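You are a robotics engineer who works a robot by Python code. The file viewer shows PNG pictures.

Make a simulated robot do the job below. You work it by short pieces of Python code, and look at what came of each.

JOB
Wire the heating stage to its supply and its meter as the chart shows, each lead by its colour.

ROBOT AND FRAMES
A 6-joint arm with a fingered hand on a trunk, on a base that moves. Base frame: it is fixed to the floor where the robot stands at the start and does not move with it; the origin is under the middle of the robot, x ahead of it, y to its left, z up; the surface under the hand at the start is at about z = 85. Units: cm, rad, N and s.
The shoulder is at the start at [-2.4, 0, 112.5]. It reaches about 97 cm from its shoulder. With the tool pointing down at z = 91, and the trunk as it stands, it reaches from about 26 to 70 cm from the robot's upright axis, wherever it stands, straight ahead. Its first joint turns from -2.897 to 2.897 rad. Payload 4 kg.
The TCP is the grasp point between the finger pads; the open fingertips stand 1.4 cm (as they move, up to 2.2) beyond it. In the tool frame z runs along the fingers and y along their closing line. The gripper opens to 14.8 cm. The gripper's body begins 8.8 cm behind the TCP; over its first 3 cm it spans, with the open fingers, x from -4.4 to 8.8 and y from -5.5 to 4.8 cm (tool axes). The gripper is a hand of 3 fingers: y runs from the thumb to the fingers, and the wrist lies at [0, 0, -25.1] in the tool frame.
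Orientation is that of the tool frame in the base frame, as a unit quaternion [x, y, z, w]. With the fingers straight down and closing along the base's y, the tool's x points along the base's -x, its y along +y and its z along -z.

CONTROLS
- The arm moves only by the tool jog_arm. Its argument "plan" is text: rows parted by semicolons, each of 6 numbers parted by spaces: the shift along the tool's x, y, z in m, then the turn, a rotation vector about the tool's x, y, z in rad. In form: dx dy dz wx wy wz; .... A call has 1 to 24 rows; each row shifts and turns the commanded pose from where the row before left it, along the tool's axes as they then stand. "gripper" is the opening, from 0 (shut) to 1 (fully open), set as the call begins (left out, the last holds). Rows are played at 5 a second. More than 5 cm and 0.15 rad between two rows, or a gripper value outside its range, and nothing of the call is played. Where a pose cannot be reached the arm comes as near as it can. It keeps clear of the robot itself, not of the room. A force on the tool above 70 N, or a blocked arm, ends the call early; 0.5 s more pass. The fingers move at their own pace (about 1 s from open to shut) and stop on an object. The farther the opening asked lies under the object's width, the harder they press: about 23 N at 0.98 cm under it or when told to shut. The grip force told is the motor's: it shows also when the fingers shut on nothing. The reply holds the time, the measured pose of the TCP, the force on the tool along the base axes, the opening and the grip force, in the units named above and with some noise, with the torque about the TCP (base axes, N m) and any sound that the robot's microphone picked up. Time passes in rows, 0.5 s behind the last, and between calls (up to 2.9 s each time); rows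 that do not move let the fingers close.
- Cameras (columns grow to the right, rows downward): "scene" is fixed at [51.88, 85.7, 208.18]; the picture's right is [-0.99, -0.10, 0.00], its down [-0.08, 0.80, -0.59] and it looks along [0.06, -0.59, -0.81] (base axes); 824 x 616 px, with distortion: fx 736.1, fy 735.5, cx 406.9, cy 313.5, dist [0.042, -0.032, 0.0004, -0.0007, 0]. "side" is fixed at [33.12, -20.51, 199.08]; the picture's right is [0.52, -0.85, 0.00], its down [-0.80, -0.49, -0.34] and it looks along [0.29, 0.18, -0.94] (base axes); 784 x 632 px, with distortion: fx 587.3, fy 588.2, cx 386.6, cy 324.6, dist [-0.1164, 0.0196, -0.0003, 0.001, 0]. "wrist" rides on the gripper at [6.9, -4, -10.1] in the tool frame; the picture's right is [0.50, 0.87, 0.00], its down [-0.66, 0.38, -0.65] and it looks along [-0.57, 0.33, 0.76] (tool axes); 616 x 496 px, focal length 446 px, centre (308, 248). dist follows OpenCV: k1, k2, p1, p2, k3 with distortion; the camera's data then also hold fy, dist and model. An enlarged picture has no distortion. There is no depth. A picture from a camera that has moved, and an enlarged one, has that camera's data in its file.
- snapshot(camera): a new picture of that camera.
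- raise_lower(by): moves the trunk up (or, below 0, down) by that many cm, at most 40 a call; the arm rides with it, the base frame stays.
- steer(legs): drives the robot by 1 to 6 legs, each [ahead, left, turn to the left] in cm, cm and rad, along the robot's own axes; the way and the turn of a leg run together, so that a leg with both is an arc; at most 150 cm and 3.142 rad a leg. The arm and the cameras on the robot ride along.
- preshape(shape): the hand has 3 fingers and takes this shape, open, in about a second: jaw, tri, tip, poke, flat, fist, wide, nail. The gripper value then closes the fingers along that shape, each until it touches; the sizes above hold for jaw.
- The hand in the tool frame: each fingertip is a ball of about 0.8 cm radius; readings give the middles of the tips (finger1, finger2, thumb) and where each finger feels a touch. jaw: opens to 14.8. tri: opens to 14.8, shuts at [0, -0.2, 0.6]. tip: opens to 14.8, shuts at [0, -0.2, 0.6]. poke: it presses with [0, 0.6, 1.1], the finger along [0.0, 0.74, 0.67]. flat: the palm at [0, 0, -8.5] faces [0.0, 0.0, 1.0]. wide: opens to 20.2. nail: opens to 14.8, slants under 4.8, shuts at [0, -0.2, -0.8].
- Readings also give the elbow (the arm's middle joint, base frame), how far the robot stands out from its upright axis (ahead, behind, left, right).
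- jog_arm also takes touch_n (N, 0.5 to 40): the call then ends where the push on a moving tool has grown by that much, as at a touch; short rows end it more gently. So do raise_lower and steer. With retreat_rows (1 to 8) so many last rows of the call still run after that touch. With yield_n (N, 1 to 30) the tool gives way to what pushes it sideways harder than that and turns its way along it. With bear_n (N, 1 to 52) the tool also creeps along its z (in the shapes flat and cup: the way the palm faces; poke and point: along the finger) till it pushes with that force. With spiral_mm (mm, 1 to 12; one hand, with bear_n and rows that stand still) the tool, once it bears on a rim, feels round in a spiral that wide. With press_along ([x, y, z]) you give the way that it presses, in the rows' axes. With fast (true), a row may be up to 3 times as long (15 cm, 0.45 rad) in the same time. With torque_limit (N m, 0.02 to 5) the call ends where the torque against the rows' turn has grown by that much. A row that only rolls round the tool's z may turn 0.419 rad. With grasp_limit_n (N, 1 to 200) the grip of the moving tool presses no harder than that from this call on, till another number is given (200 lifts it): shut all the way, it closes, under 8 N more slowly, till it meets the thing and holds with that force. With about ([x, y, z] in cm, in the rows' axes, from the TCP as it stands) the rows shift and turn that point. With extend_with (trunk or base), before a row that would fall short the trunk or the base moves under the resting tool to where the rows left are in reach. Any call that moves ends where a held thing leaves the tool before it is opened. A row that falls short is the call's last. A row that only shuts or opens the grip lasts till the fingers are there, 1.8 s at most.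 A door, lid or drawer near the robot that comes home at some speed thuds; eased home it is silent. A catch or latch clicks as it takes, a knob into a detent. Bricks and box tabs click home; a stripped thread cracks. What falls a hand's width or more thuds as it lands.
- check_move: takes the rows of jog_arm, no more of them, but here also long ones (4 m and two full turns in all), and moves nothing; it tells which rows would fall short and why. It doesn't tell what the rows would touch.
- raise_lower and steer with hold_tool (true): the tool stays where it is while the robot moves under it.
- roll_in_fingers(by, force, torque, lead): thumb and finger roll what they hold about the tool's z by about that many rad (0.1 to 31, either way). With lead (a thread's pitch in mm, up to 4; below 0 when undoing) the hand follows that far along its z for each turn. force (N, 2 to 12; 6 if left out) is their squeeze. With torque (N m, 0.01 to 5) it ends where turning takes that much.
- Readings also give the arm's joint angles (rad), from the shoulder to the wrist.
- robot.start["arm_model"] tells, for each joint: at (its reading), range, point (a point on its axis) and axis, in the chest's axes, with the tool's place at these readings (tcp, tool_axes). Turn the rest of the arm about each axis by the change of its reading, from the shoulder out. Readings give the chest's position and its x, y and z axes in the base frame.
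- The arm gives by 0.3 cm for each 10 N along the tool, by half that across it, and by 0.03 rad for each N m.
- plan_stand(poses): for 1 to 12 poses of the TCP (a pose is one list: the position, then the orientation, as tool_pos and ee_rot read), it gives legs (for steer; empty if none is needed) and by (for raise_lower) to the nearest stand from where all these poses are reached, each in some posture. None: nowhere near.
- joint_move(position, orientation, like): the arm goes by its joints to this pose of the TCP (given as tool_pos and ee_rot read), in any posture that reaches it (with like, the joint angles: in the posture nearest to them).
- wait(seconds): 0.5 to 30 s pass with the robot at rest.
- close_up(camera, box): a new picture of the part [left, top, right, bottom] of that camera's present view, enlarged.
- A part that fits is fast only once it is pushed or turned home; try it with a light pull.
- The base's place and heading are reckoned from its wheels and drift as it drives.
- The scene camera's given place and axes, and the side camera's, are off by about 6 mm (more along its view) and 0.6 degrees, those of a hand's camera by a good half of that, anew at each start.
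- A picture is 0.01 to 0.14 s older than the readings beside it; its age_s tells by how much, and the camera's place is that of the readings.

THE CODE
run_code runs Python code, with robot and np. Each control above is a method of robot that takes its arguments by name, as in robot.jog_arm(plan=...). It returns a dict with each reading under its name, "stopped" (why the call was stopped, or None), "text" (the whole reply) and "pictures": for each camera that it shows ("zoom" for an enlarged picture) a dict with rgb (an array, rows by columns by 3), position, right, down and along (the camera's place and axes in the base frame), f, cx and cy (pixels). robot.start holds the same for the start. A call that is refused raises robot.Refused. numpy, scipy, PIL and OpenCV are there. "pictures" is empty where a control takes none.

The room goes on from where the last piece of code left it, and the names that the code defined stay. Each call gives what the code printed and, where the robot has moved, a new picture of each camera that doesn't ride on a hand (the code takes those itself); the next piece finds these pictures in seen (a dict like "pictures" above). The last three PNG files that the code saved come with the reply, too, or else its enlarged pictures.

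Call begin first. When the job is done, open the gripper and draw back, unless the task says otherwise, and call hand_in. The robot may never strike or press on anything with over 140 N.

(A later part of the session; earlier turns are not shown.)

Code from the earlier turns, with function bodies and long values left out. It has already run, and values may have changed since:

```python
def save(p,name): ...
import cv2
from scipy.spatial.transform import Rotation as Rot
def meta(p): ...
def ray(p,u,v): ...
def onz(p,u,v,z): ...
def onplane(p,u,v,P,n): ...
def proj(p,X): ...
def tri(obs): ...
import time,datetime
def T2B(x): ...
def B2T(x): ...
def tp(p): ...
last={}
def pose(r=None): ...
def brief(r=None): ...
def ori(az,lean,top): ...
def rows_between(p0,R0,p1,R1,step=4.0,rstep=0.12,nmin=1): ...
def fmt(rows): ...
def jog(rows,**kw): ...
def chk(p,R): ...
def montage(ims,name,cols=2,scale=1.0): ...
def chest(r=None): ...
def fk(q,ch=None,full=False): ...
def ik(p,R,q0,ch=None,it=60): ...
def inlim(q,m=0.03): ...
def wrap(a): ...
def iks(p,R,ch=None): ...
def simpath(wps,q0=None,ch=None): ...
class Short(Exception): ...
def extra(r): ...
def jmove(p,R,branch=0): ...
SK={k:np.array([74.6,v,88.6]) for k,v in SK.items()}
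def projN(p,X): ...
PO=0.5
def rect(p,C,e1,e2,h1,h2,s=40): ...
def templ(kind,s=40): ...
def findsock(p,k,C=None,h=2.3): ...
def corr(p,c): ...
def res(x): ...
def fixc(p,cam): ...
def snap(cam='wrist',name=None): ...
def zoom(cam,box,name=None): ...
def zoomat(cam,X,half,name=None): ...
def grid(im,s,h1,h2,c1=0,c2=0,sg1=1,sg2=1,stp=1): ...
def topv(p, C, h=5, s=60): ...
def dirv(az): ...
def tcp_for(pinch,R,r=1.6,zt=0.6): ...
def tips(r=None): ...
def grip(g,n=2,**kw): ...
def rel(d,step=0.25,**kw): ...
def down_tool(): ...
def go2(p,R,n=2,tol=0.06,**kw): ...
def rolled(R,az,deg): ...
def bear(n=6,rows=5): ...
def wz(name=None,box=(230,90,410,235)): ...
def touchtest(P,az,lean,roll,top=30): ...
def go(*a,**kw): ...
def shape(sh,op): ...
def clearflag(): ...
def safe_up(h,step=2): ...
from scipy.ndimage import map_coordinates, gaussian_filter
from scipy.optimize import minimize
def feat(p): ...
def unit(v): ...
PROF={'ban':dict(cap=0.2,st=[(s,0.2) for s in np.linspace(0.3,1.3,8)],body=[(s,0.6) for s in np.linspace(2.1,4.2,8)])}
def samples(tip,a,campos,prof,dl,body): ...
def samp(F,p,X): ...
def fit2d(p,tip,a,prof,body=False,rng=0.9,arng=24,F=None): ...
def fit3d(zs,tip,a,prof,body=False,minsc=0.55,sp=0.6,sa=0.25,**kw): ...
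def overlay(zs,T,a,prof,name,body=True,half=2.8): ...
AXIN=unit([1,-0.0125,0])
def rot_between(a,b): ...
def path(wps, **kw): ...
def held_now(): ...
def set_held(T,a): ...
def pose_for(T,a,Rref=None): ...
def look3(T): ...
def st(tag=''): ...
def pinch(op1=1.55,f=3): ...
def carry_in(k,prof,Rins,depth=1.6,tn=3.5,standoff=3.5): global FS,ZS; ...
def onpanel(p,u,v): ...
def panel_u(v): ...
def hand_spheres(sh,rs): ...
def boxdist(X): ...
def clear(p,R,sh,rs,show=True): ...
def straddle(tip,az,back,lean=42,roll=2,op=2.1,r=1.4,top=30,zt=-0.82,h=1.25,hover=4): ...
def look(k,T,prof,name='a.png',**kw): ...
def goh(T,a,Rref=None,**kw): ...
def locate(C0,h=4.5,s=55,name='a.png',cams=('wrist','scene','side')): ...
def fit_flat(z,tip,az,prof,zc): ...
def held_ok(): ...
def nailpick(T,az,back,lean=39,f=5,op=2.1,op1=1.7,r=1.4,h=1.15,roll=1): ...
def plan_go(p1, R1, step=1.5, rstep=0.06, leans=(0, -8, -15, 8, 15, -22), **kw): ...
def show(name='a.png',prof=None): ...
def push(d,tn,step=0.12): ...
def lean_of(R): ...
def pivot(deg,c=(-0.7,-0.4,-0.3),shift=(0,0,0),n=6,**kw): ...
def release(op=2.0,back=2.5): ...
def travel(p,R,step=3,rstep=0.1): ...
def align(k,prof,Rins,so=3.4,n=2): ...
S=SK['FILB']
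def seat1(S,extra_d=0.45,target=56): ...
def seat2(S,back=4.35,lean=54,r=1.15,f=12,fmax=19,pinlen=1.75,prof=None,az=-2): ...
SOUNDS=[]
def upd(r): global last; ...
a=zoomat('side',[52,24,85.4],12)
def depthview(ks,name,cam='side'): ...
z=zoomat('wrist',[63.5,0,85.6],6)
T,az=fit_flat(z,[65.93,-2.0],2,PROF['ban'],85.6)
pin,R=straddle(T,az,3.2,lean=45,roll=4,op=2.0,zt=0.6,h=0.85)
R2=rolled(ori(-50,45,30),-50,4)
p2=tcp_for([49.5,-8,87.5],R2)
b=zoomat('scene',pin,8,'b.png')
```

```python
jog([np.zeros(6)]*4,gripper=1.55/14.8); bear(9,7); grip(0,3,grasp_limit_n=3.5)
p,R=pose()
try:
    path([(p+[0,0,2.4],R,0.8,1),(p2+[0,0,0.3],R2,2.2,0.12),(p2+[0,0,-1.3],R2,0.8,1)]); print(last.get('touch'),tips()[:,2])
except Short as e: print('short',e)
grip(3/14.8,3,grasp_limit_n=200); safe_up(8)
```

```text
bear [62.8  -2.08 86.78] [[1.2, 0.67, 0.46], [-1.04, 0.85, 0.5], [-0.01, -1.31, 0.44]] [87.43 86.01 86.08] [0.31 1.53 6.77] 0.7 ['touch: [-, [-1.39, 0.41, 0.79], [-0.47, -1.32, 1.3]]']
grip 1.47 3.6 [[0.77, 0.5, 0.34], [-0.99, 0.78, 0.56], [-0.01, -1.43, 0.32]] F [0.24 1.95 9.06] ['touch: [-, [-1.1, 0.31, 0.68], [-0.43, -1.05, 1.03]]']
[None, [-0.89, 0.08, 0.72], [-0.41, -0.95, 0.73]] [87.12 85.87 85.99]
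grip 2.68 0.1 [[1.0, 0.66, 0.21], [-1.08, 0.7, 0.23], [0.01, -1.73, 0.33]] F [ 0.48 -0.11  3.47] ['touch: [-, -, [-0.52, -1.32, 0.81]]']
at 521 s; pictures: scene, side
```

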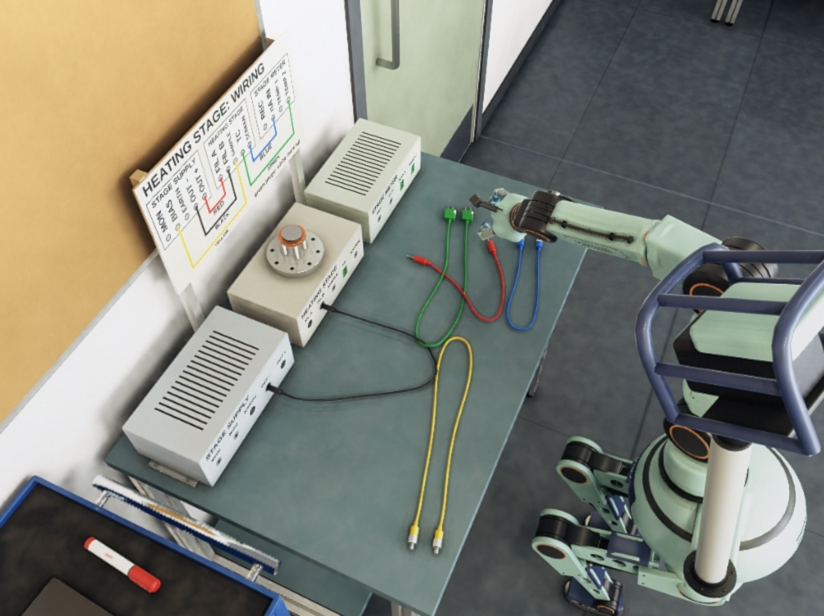

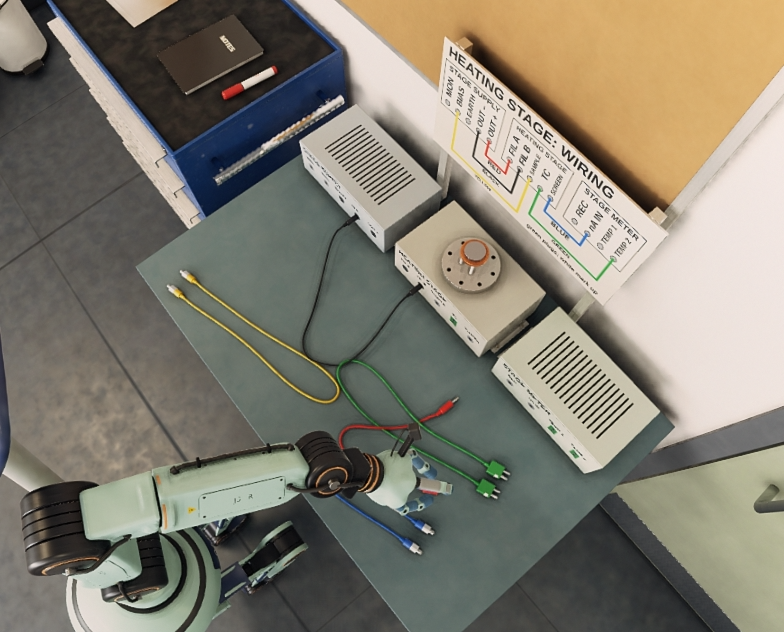

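```python
grip(9/14.8,4)
travel([59.5,-11,95],ori(-60,40,10))
z=zoomat('wrist',[60,-14,86],6)
save({'rgb':topv(z,[60,-14,86.2],5,80)},'a.png'); print(last['joint angles'])
```

```text
grip 8.96 0.1 [[4.62, 2.68, 0.65], [-4.61, 2.56, 0.58], [0.0, -5.25, 0.61]] F [ 0.15  0.13 -0.02] []
path rate 0.05 dl 0
[0.3, 0.239, 0.0, 1.333, -0.524, 0.874, 2.419]
at 524 s; pictures: scene, side, a.png
```

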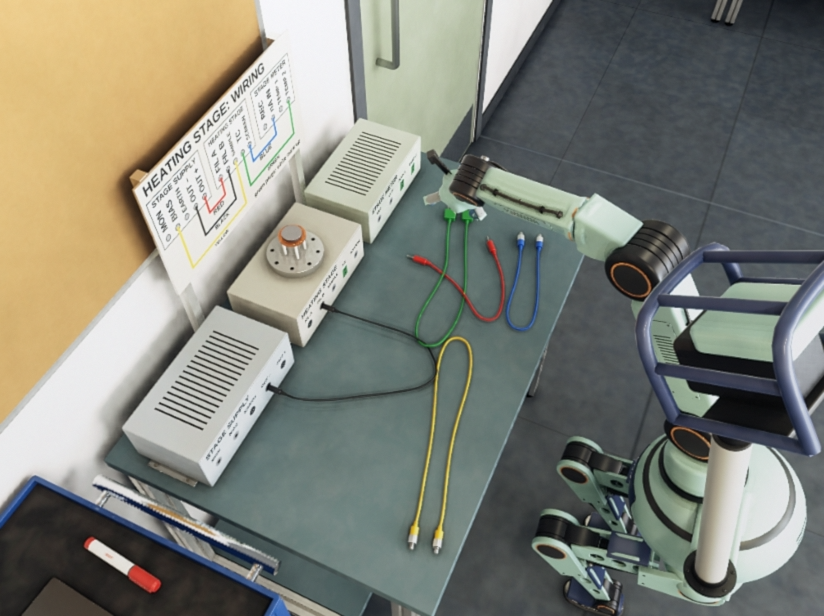

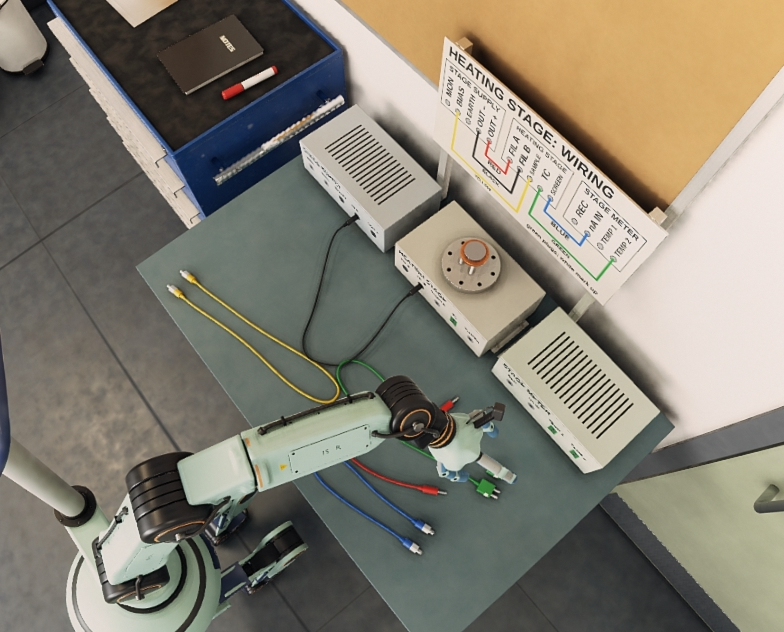

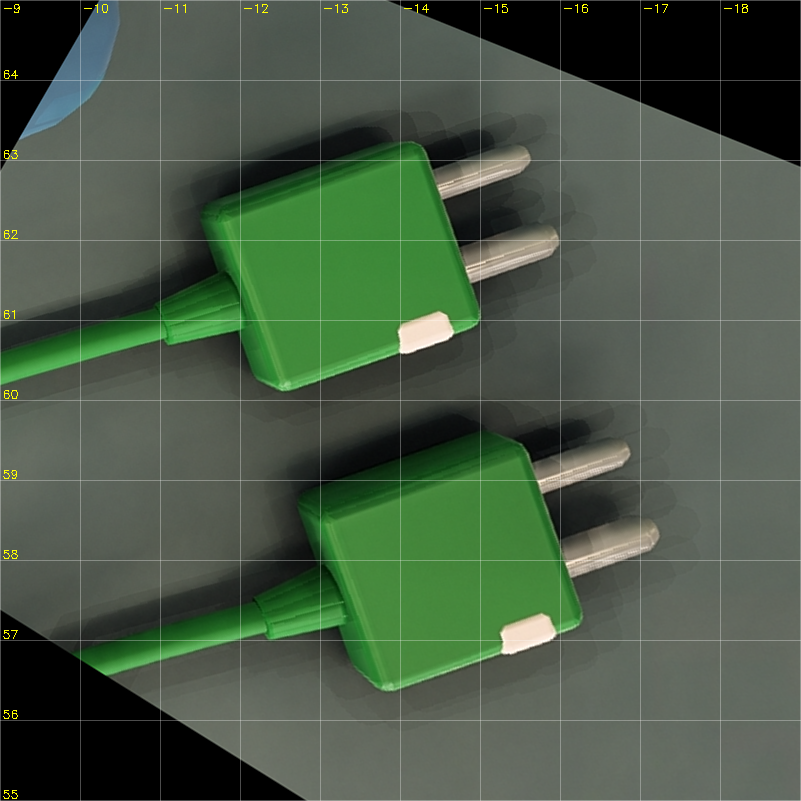

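```python
def gfeat(p):
    im=cv2.GaussianBlur(p['rgb'].astype(np.float32),(0,0),1.0)
    R_,G_,B_=im[...,0],im[...,1],im[...,2]
    return np.clip(((G_-np.maximum(R_,B_))/(G_+8)-0.2)/0.12,0,1)
GB=np.array([1.35,1.2,0.6]); rr_=0.14
_d=np.array([[i,j,k] for i in(0,1) for j in(0,1) for k in(0,1) if i+j+k],float); _d/=np.linalg.norm(_d,axis=1)[:,None]
GV=np.array([sg*((GB-rr_)+rr_*d) for sg in np.array([[i,j,k] for i in(-1,1) for j in(-1,1) for k in(-1,1)]) for d in _d])
GP=[(0.55,dict(cap=0.24,st=[(s,0.24) for s in np.linspace(0.3,0.9,5)],body=[])),(-0.55,dict(cap=0.2,st=[(s,0.2) for s in np.linspace(0.3,0.9,5)],body=[]))]
GTIP=2.85
def gsamples(p,c,R,dl):
    sc=p['f']/((c-p['position'])@p['along'])
    h=cv2.convexHull(projN(p,c+GV@R.T).astype(np.float32))[:,0].astype(float)
    h=np.vstack([h,h[:1]]); e=np.diff(h,axis=0); L=np.hypot(*e.T); cum=np.r_[0,np.cumsum(L)]
    s=(np.arange(70)+.5)/70*cum[-1]; i=np.searchsorted(cum,s)-1
    P=h[i]+e[i]*((s-cum[i])/L[i])[:,None]; n=np.stack([e[i,1],-e[i,0]],1)/L[i][:,None]
    if ((P-P.mean(0))*n).sum()<0: n=-n
    I=[];O=[]
    for y,pr in GP:
        a,b=samples(c+R@np.array([GTIP,y,0]),R[:,0],p['position'],pr,dl,False); I.append(a);O.append(b)
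    return P-n*dl*sc,P+n*dl*sc,projN(p,np.vstack(I)),projN(p,np.vstack(O))
def s2(F,uv): return map_coordinates(F,[uv[:,1]-PO,uv[:,0]-PO],order=1,mode='constant')
def gR(az,roll,el=0):
    # plug frame: x pins, y mark side, z = x cross y. roll 0: flat as found (mark to the right), roll 90: mark up
    a=np.array([np.cos(np.radians(el))*np.cos(np.radians(az)),np.cos(np.radians(el))*np.sin(np.radians(az)),np.sin(np.radians(el))])
    rt=dirv(az-90); up=np.cross(rt,a); m=np.cos(np.radians(roll))*rt+np.sin(np.radians(roll))*up
    return np.stack([a,m,np.cross(a,m)],1)
def gang(R):
    a=R[:,0]; az=np.degrees(np.arctan2(a[1],a[0])); rt=dirv(az-90); up=np.cross(rt,a)
    return az,np.degrees(np.arctan2(R[:,1]@up,R[:,1]@rt)),np.degrees(np.arcsin(a[2]))
def gfit(zs,c,R,name='a.png',levels=(0.3,0.14,0.06),ontable=False,wp=1.0,show=True):
    c=np.array(c,float); FF=[(gfeat(z),feat(z)) for z in zs]
    for dl in levels:
        FB=[]
        for z,(G,P) in zip(zs,FF):
            sc=z['f']/np.linalg.norm(c-z['position']); FB.append((cv2.GaussianBlur(G,(0,0),dl*0.7*sc),cv2.GaussianBlur(P,(0,0),min(dl,0.12)*0.7*sc)))
        def un(x):
            R2=Rot.from_rotvec(x[3:]/2).as_matrix()@R; c2=c+x[:3]
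            return c2,R2
        def parts(c2,R2):
            out=[]
            for z,(G,P) in zip(zs,FB):
                a,b,i,o=gsamples(z,c2,R2,dl)
                if dl>0.12: _,_,i,o=gsamples(z,c2,R2,0.12)
                out.append(((s2(G,a)-s2(G,b)).mean(),(s2(P,i)-s2(P,o)).mean()))
            return np.array(out)
        def cost(x):
            c2,R2=un(x); o=parts(c2,R2); k=-(o[:,0].sum()+wp*0.6*o[:,1].sum())
            if ontable: k+=2*((c2+GV@R2.T)[:,2].min()-85)**2
            return k+0.01*(x**2).sum()
        for rep in range(2):
            s=minimize(cost,np.zeros(6),method='Nelder-Mead',options=dict(initial_simplex=np.vstack([np.zeros(6),np.eye(6)*dl*(1.2 if rep==0 else -0.8)]),xatol=dl/20,fatol=1e-3,maxfev=500))
            c,R=un(s.x)
    sc_=parts(c,R)
    print('gfit c',c,'az %.1f roll %.1f el %.1f'%gang(R),'scores',sc_.ravel())
    if show: gover(zs,c,R,name)
    return c,R,sc_
def gover(zs,c,R,name,half=3.4):
    ims=[]
    for p in zs:
        sc=p['f']/np.linalg.norm(c-p['position']); k=240/(half*sc); q=projN(p,c+0.7*R[:,0])
        im=cv2.warpAffine(p['rgb'].astype(np.uint8),np.array([[k,0,240-k*q[0]],[0,k,240-k*q[1]]]),(480,480),flags=cv2.INTER_CUBIC)
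        a,_,i,_=gsamples(p,c,R,0)
        for uv in np.vstack([a,i]): cv2.circle(im,tuple(int(round(t)) for t in (uv-PO-q)*k+240),1,(255,255,0),-1)
        ims.append(im)
    if name: montage(ims,name,3)
    return ims
def glook(c,cams=('wrist','scene','side')): return [zoomat(cm,c,4.5 if cm=='wrist' else 10) for cm in cams]
t0=time.time()
c2,R2g,_=gfit(glook([57.9,-14.7,85.6]),[57.9,-14.7,85.6],gR(-70,0),'a.png')
c1,R1g,_=gfit(glook([61.7,-13.4,85.6]),[61.7,-13.4,85.6],gR(-70,0),'b.png'); print(time.time()-t0)
```

```text
gfit c [ 57.9  -14.6   85.71] az -71.7 roll 2.8 el -1.4 scores [0.55 0.61 0.33 0.01 0.45 0.76]
gfit c [ 61.66 -13.36  85.59] az -72.0 roll 1.0 el -0.6 scores [0.46 0.67 0.46 0.36 0.18 0.07]
28.677692890167236
at 524 s; pictures: a.png, b.png
```

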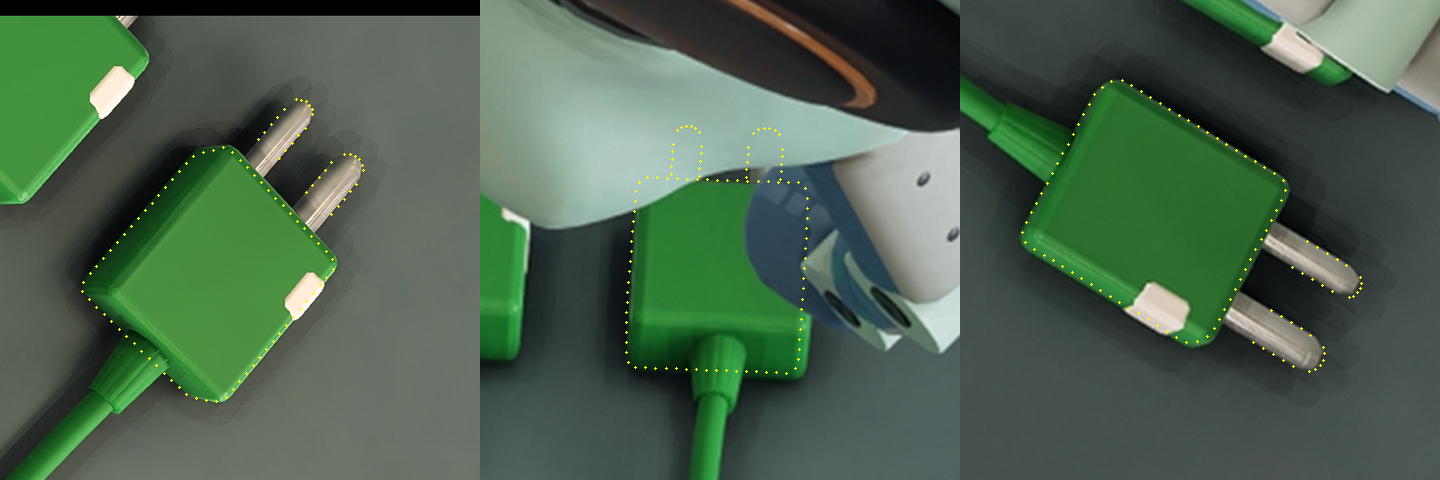

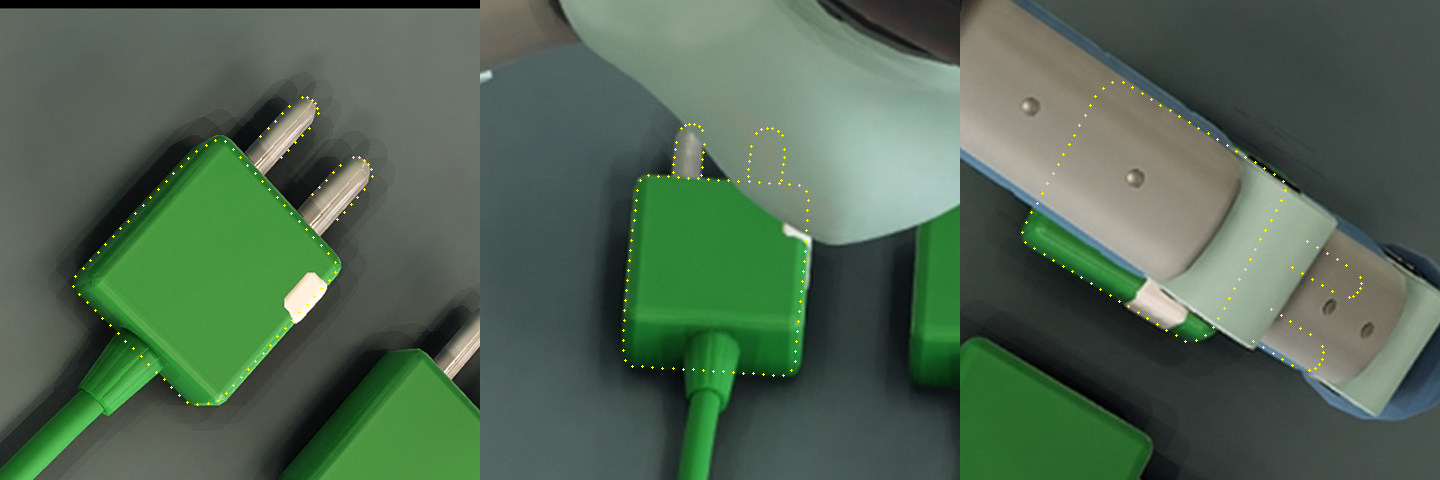

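```python
def tcp_tip(X,R,i): return np.array(X,float)-R@np.array(last['fingertips'][i])
grip(6/14.8,4)
R=rolled(ori(-72,35,30),-72,-10)
X=c1+[0,0,0.6+0.85]
go(tcp_tip(X+[0,0,3],R,2),R,quiet=True); go2(tcp_tip(X+[0,0,0.6],R,2),R); print(tips())
rel([0,0,-1.0],step=0.1,touch_n=2); bear(4,4)
d=dirv(18); clear(pose()[0]+3.5*d,R,'tip',3.8)
for i in range(4):
    p,R_=pose(); r=jog(rows_between(p,R_,p+0.9*d,R_,0.15)+[np.zeros(6)]*0,bear_n=4,press_along=down_tool())
    F=B2T(r['force']); r2=upd(robot.wait(seconds=0.5)); Fm=B2T(r2['mean force']); print(F@d,F[2],'|',Fm@d,Fm[2],r2.get('touch'))
safe_up(4)
z=zoomat('wrist',[62,-13,86],6)
save({'rgb':topv(z,[62,-13,86.2],6,70)},'a.png')
```

```text
grip 5.91 0.1 [[3.2, 1.76, 0.62], [-3.35, 1.9, 0.62], [0.0, -3.85, 0.58]] F [-0.    0.09 -0.01] []
go2 err [ 0.   -0.16 -0.03] ang 0.012 F [-0.38 -0.44  0.6 ] []
[[ 60.56 -18.7   91.32]
 [ 55.43 -15.58  88.69]
 [ 61.67 -13.52  87.63]]
STOP stopped in row 6: the force on the tool changed by as much as was asked; the commanded pose now lies on the row's line, as far along as the tool got
go err 0.63 cm 0.000 rad p [ 59.13 -15.53  89.37] q [ 0.33  0.48  0.    1.06 -0.56  1.16  2.12] F [-0.13 -0.89  1.2 ] ['touch: [-, -, [-0.52, -4.03, 1.48]]', "stopped in row 6: the force on the tool changed by as much as was asked; the commanded pose now lies on the row's line, as far along as the tool got"]
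bear [ 59.16 -15.73  89.31] [[3.2, 1.76, 0.62], [-3.35, 1.9, 0.62], [0.0, -3.67, 0.62]] [90.88 88.24 87.24] [ 0.36 -0.31  2.48] 0.1 ['touch: [-, -, [-0.53, -3.95, 1.41]]']
clear box 3.89 cam table 1.40 th0
-0.999109465066734 5.6 | -1.0078280057269156 6.11 [None, None, [-0.51, -3.94, 1.5]]
-0.09999635281475973 -0.5 | 0.12178915584752407 -0.05 None
-0.3051134369294575 -1.0 | 0.28092925727027657 -0.07 None
-1.5948172665509774 5.1 | -1.5025999850074498 5.87 [None, [-3.46, 1.44, 1.5], [-0.47, -4.09, 1.5]]
at 541 s; pictures: scene, side, a.png
```

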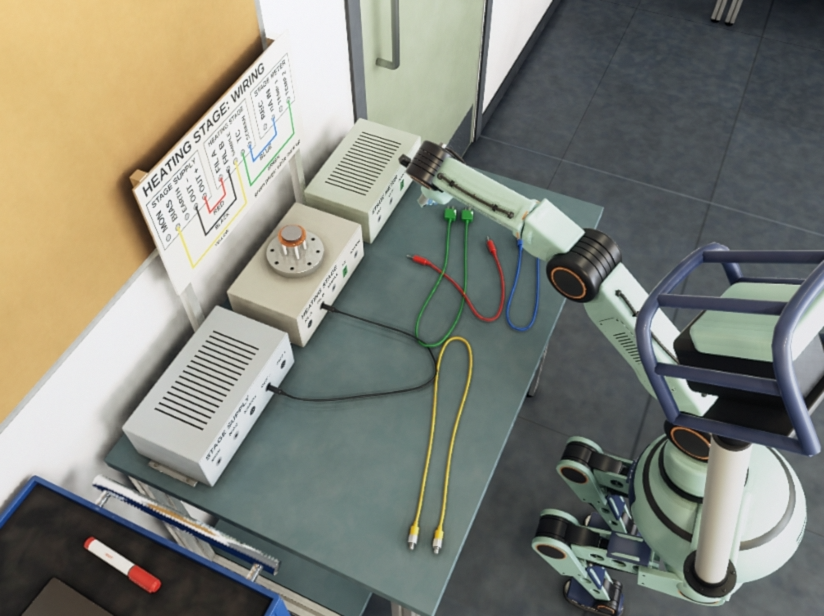

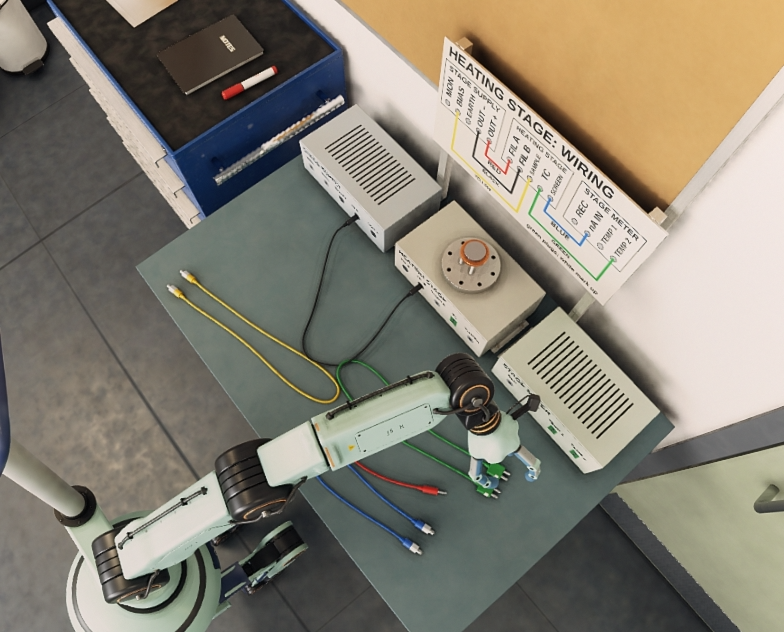

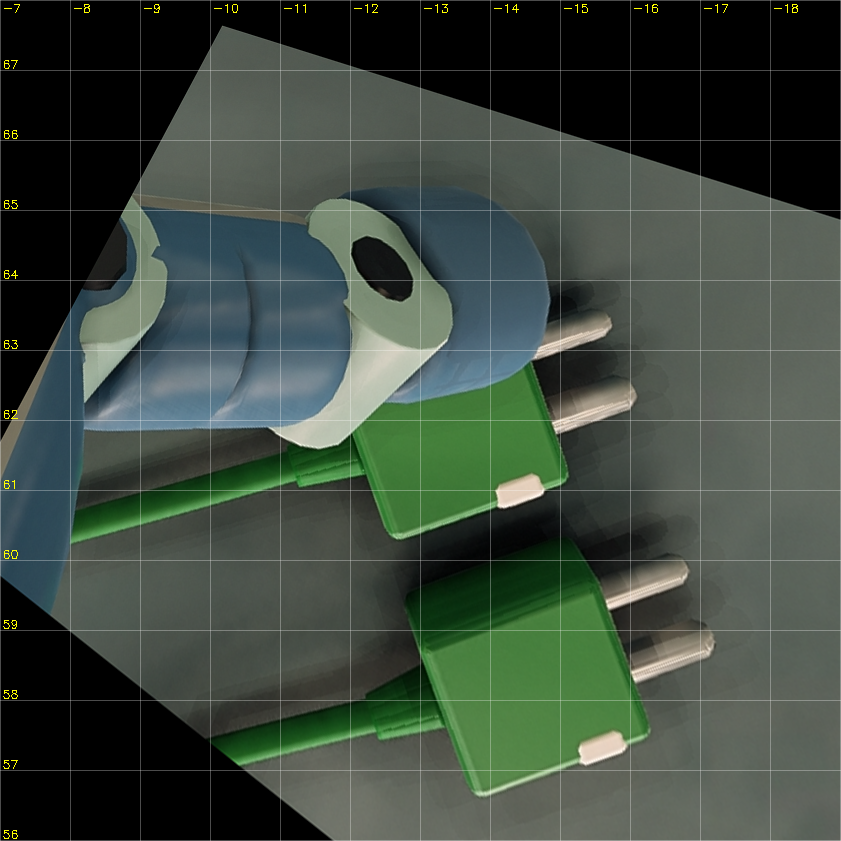

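```python
go([58,-12,102],ori(-30,35,30),quiet=True)
upd(robot.preshape(shape='poke')); print(last['text'])
print(iks([61,-13,88],ori(10,48,-90)),iks([61,-13,88],ori(-70,48,-90)))
travel([58,-12,102],ori(0,42,-30)); travel([60,-13,96],ori(10,48,-90))
a=zoomat('scene',pose()[0]+[-3,0,3],12); b=snap('wrist'); c=zoomat('side',pose()[0]+[-3,0,3],12)
montage([a,b,c],'a.png',3,0.7); print(last['joint angles'],tips())
```

```text
t: 544.9
tool_pos: [51.34, -29.71, 101.84]
ee_rot: [0.941, -0.154, 0.232, 0.191]
force: [-1.3, 0.4, -0.2]
wrist_torque: [0.0, 0.03, 0.0]
opening: 0.01
finger_force: 0.1
shape: poke
fingertips: [[1.46, 0.83, -2.96], [-1.54, 0.93, -2.95], [-0.02, 0.37, 0.48]]
joint angles: [0.527, 0.155, 0.0, 1.255, 0.119, 0.909, 1.054]
elbow: [18.25, 6.53, 120.39]
trunk travel left (down, up): [-2.7, 29.0]
robot x, y, heading: [5.25, 15.77, -0.32]
stands out: [61.9, 31.1, 35.9, 32.7]
chest position: [1.12, 17.26, 87.94]
chest axes: [[0.9208, -0.3059, -0.242], [0.3153, 0.949, 0.0], [0.2297, -0.0763, 0.9703]]
[(array([ 0.71,  0.35,  0.  ,  1.5 , -1.98, -0.81, -1.55]), True), (array([0.71, 0.35, 0.  , 1.5 , 1.16, 0.81, 1.59]), True)] [(array([ 0.24,  0.37,  0.  ,  1.4 ,  2.25, -0.84,  1.52]), True), (array([ 0.24,  0.37,  0.  ,  1.4 , -0.89,  0.84, -1.62]), True)]
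path rate 0.03 dl 0
path rate 0.02 dl 0
[0.747, 0.279, 0.0, 1.389, 1.019, 0.927, 1.791] [[ 57.23 -15.31  97.3 ]
 [ 56.47 -11.95  97.27]
 [ 60.31 -13.15  95.46]]
at 549 s; pictures: scene, side, a.png
```

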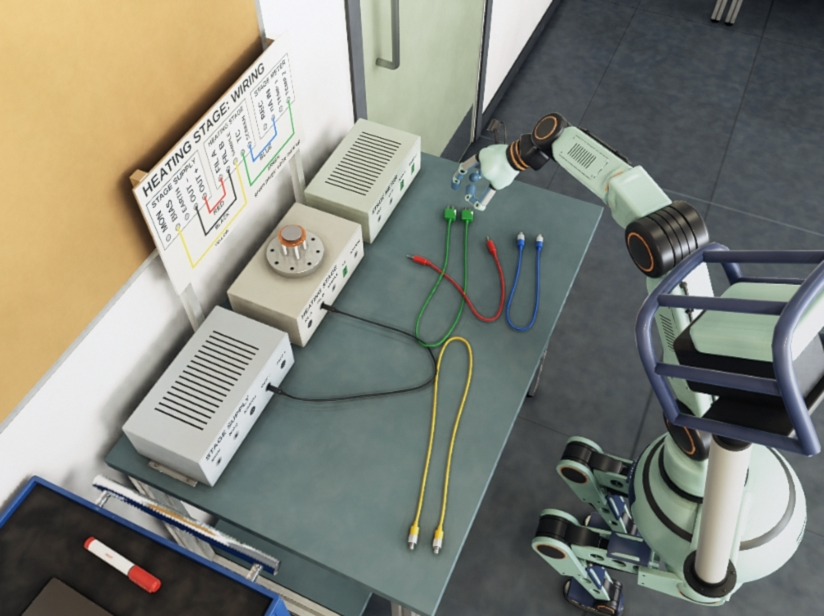

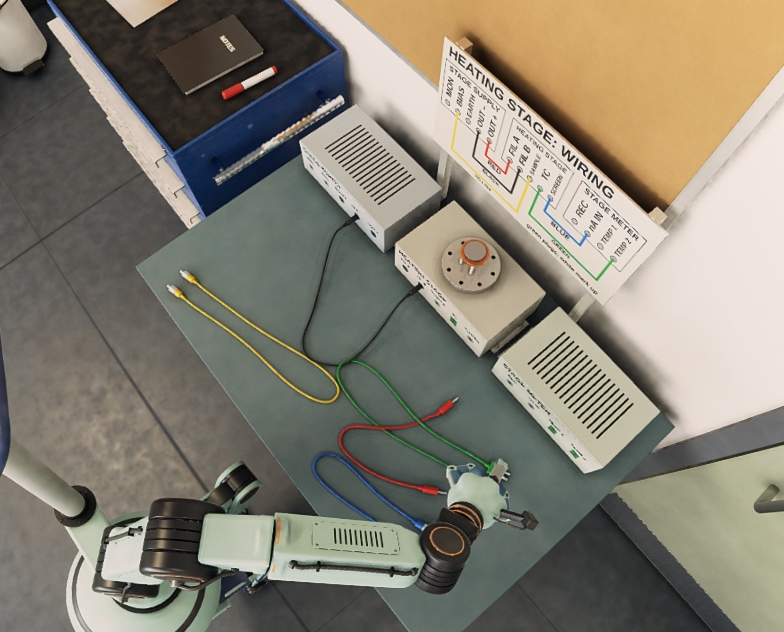

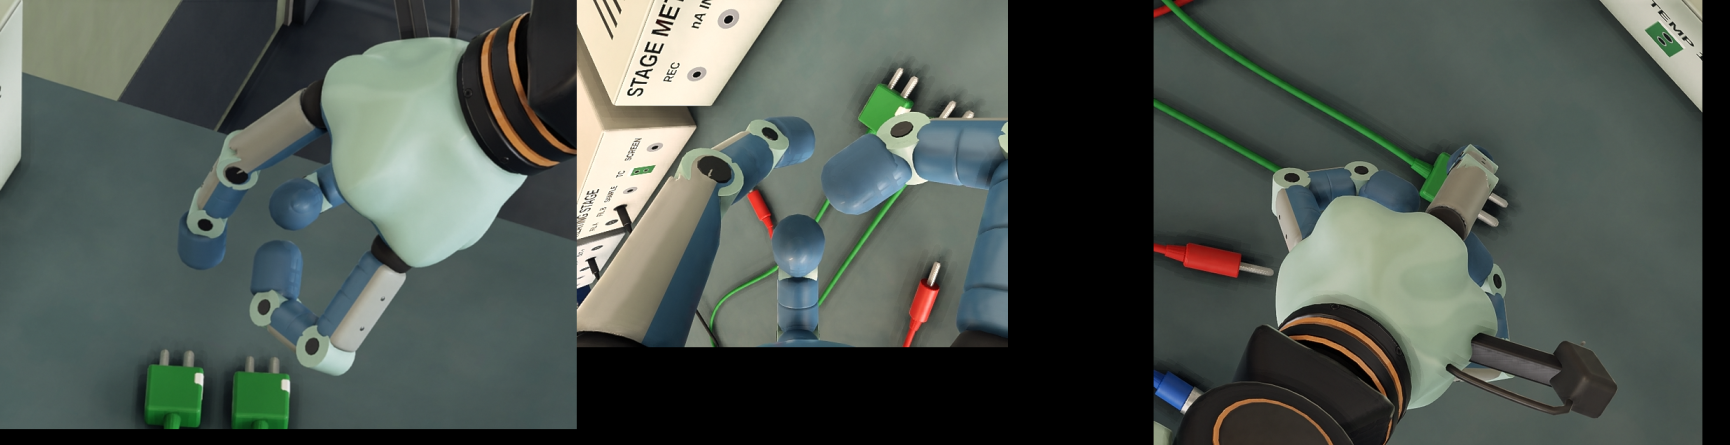

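```python
R=ori(10,50,-90); X=c1+[0,0,0.6+0.7]
go(tcp_tip(X+[0,0,3],R,2),R,quiet=True); go2(tcp_tip(X+[0,0,0.6],R,2),R); print(tips())
rel([0,0,-1.0],step=0.1,touch_n=2); print(tips()[2]); bear(5,6)
for i in range(4):
    p,R_=pose(); r=jog(rows_between(p,R_,p+0.9*d,R_,0.15),bear_n=5,press_along=down_tool())
    F=B2T(r['force']); r2=upd(robot.wait(seconds=0.5)); Fm=B2T(r2['mean force']); print('%.1f %.1f | %.2f %.2f'%(F@d,F[2],Fm@d,Fm[2]),r2.get('touch'),tips()[2])
    if tips()[2,2]<86.6: break
safe_up(5)
z=zoomat('scene',[62,-13,86],8)
save({'rgb':topv(z,[62,-13,86.2],6,70)},'a.png')
```

```text
go2 err [ 0.03  0.02 -0.  ] ang 0.004 F [0.57 0.82 0.  ] []
[[ 58.54 -15.53  89.19]
 [ 57.78 -12.17  89.16]
 [ 61.69 -13.35  87.49]]
STOP stopped in row 8: the force on the tool changed by as much as was asked; the commanded pose now lies on the row's line, as far along as the tool got
go err 0.39 cm 0.003 rad p [ 61.34 -13.27  87.29] q [0.71 0.37 0.   1.52 1.24 0.8  1.51] F [-0.44 -0.25 -0.4 ] ['touch: [-, -, [0.0, 0.46, 1.14]]', "stopped in row 8: the force on the tool changed by as much as was asked; the commanded pose now lies on the row's line, as far along as the tool got"]
[ 61.76 -13.28  86.87]
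bear [ 61.17 -13.25  87.24] [[1.7, 0.98, -3.16], [-1.74, 1.11, -3.29], [-0.1, -0.08, 0.77]] [88.51 88.48 86.81] [-0.86 -0.05  4.3 ] 0.0 ['touch: [-, -, [-0.06, 0.13, 1.41]]']
-1.5 4.4 | -1.66 5.00 [None, None, [0.04, 0.49, 1.2]] [ 62.24 -13.    86.84]
0.5 3.9 | 0.53 3.54 [None, None, [0.05, 0.63, 0.7]] [ 63.41 -12.78  86.83]
-1.0 -0.9 | 0.14 0.23 None [ 64.08 -12.43  86.41]
at 562 s; pictures: scene, side, a.png
```

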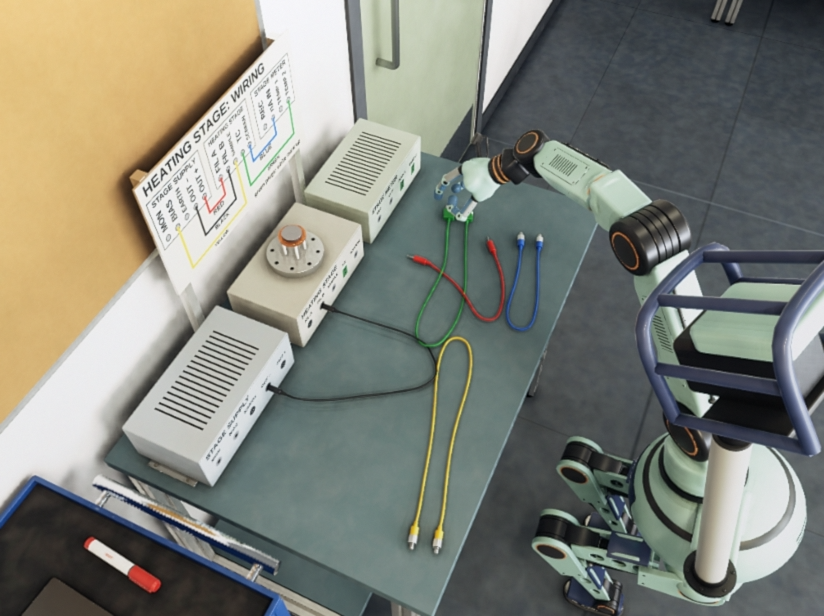

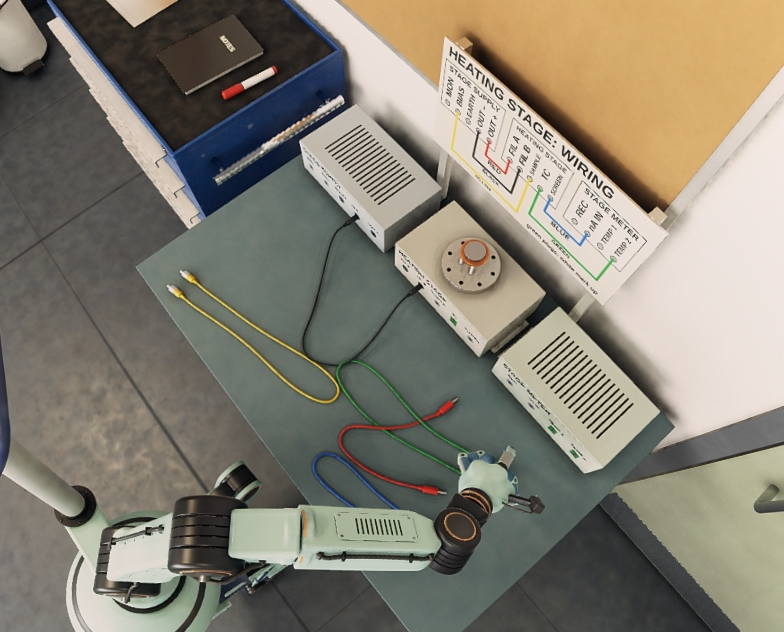

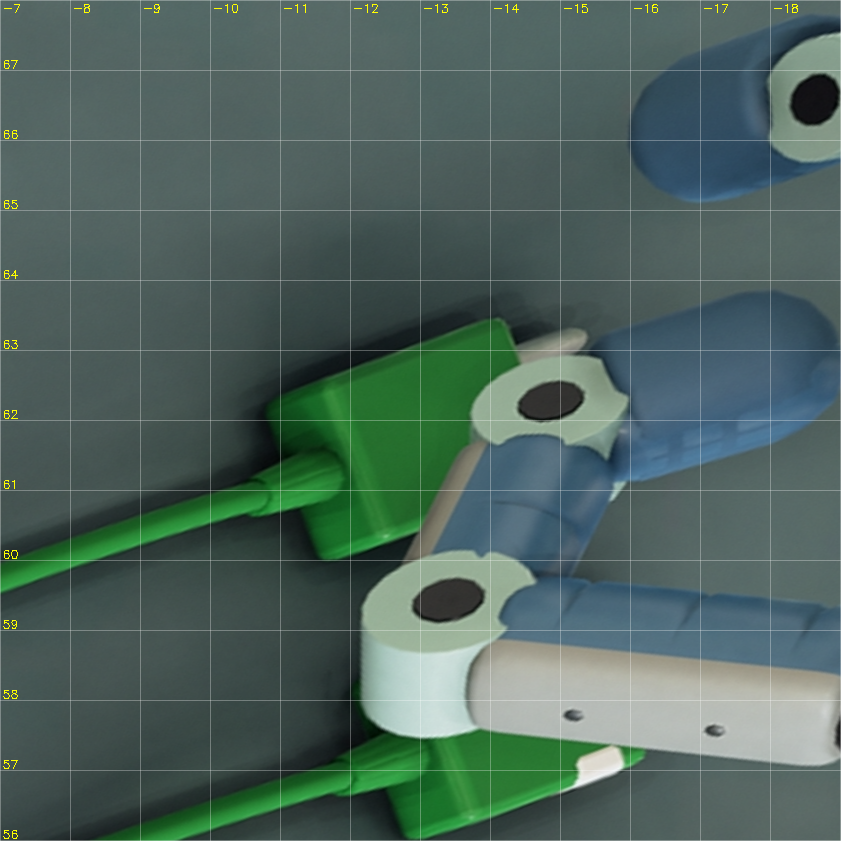

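```python
R=ori(14,41,-90); X=(c1+c2)/2+[0.08,0,0]; X[2]=85.95
go(tcp_tip(X+[0,0,3],R,2),R,quiet=True); go2(tcp_tip(X+[0,0,1.3],R,2),R); print(tips())
rel([0,0,-1.3],step=0.15,touch_n=2); print(tips()[2])
p,R_=pose(); r=jog(rows_between(p,R_,p+3.6*d+[0,0,0.1],R_,0.25),touch_n=4); print(r['stopped'],tips()[2])
rel(-0.6*d,quiet=True); safe_up(9)
z=zoomat('scene',[62,-13,86],8)
save({'rgb':topv(z,[62,-13,86.2],6,70)},'a.png')
```

```text
go2 err [-0.1  -0.12  0.05] ang 0.007 F [-0.16  0.47  0.7 ] []
[[ 57.01 -16.48  89.54]
 [ 56.01 -13.18  89.56]
 [ 59.76 -14.1   87.3 ]]
go err 0.22 cm 0.000 rad p [ 59.52 -14.06  86.51] q [0.72 0.4  0.   1.4  0.96 0.91 1.7 ] F [-0.13  0.06  0.1 ] []
[ 59.96 -14.    86.03]
None [ 63.34 -12.82  86.17]
at 573 s; pictures: scene, side, a.png
```

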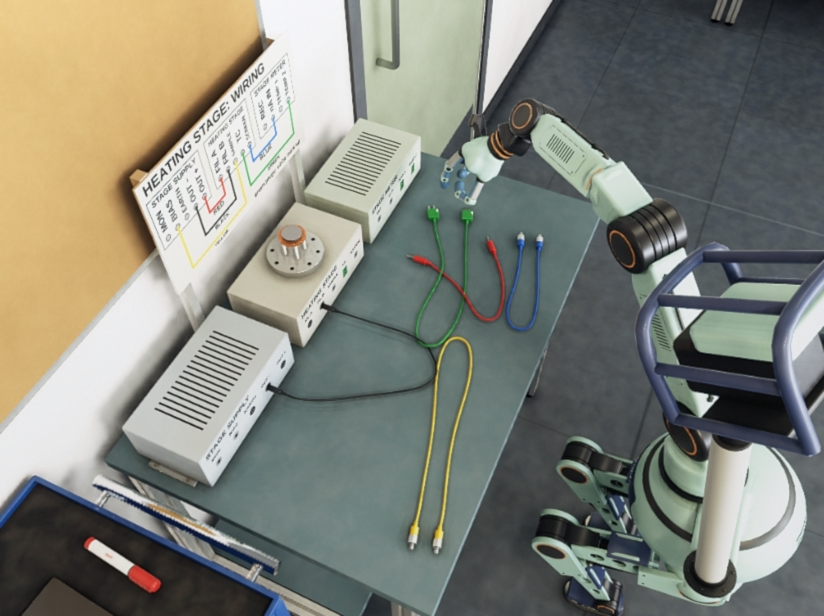

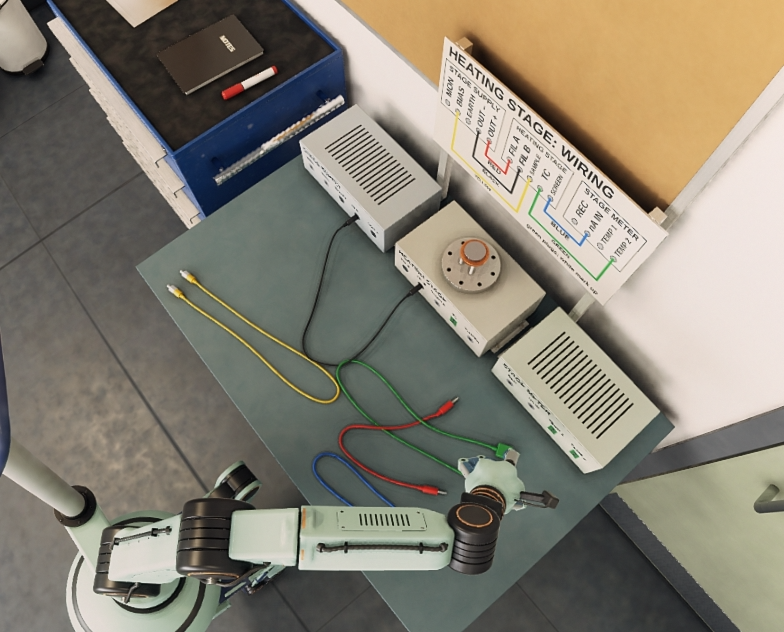

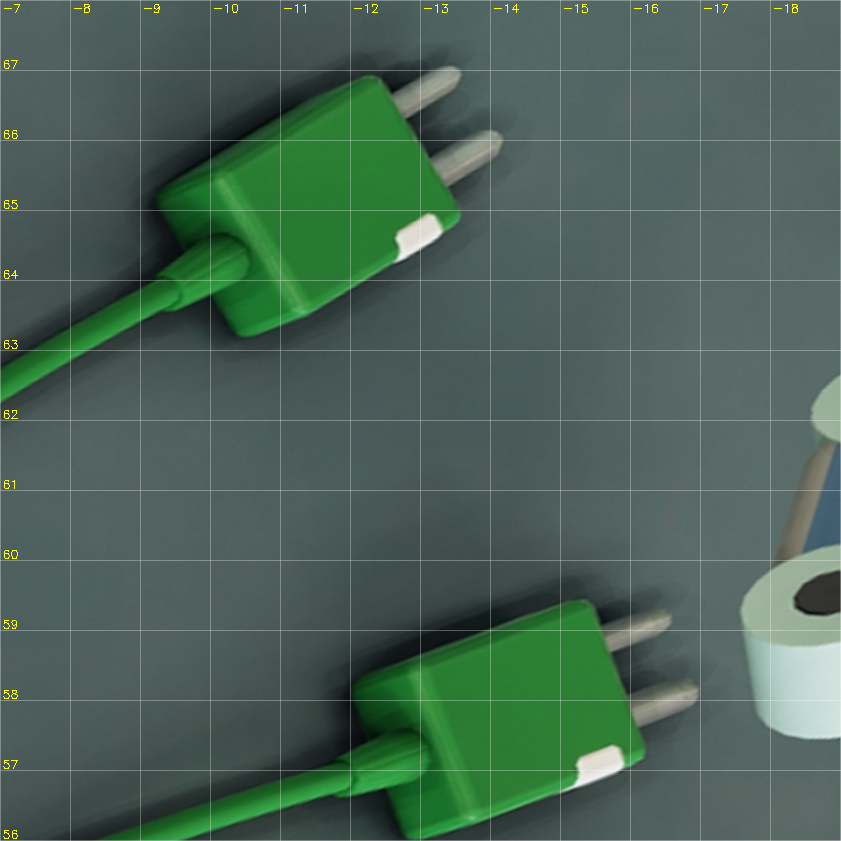

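```python
travel([56,-14,102],ori(-10,42,-30)); travel([50,-16,102],ori(-50,35,30))
shape('nail',9)
travel([36,-19,97],ori(-85,35,30)); print(last['joint angles'])
z=zoomat('wrist',[31,-20,85],8); w=snap('wrist')
zs_=zoomat('side',[31,-20,85],12); zc_=zoomat('scene',[31,-20,85],12)
montage([topv(z,[33,-20,85],8,40),w,topv(zs_,[33,-20,85],8,40),topv(zc_,[33,-20,85],8,40)],'a.png')
```

```text
path rate 0.03 dl 0
path rate 0.03 dl 0
grip 9.02 0.0 [[4.54, 2.66, 0.63], [-4.57, 2.77, 0.51], [-0.06, -5.32, 0.54]] F [-0.03  0.11 -0.09] []
path rate 0.04 dl 0
[0.667, -0.093, 0.0, 1.759, -0.382, 0.901, 2.093]
at 583 s; pictures: scene, side, a.png
```

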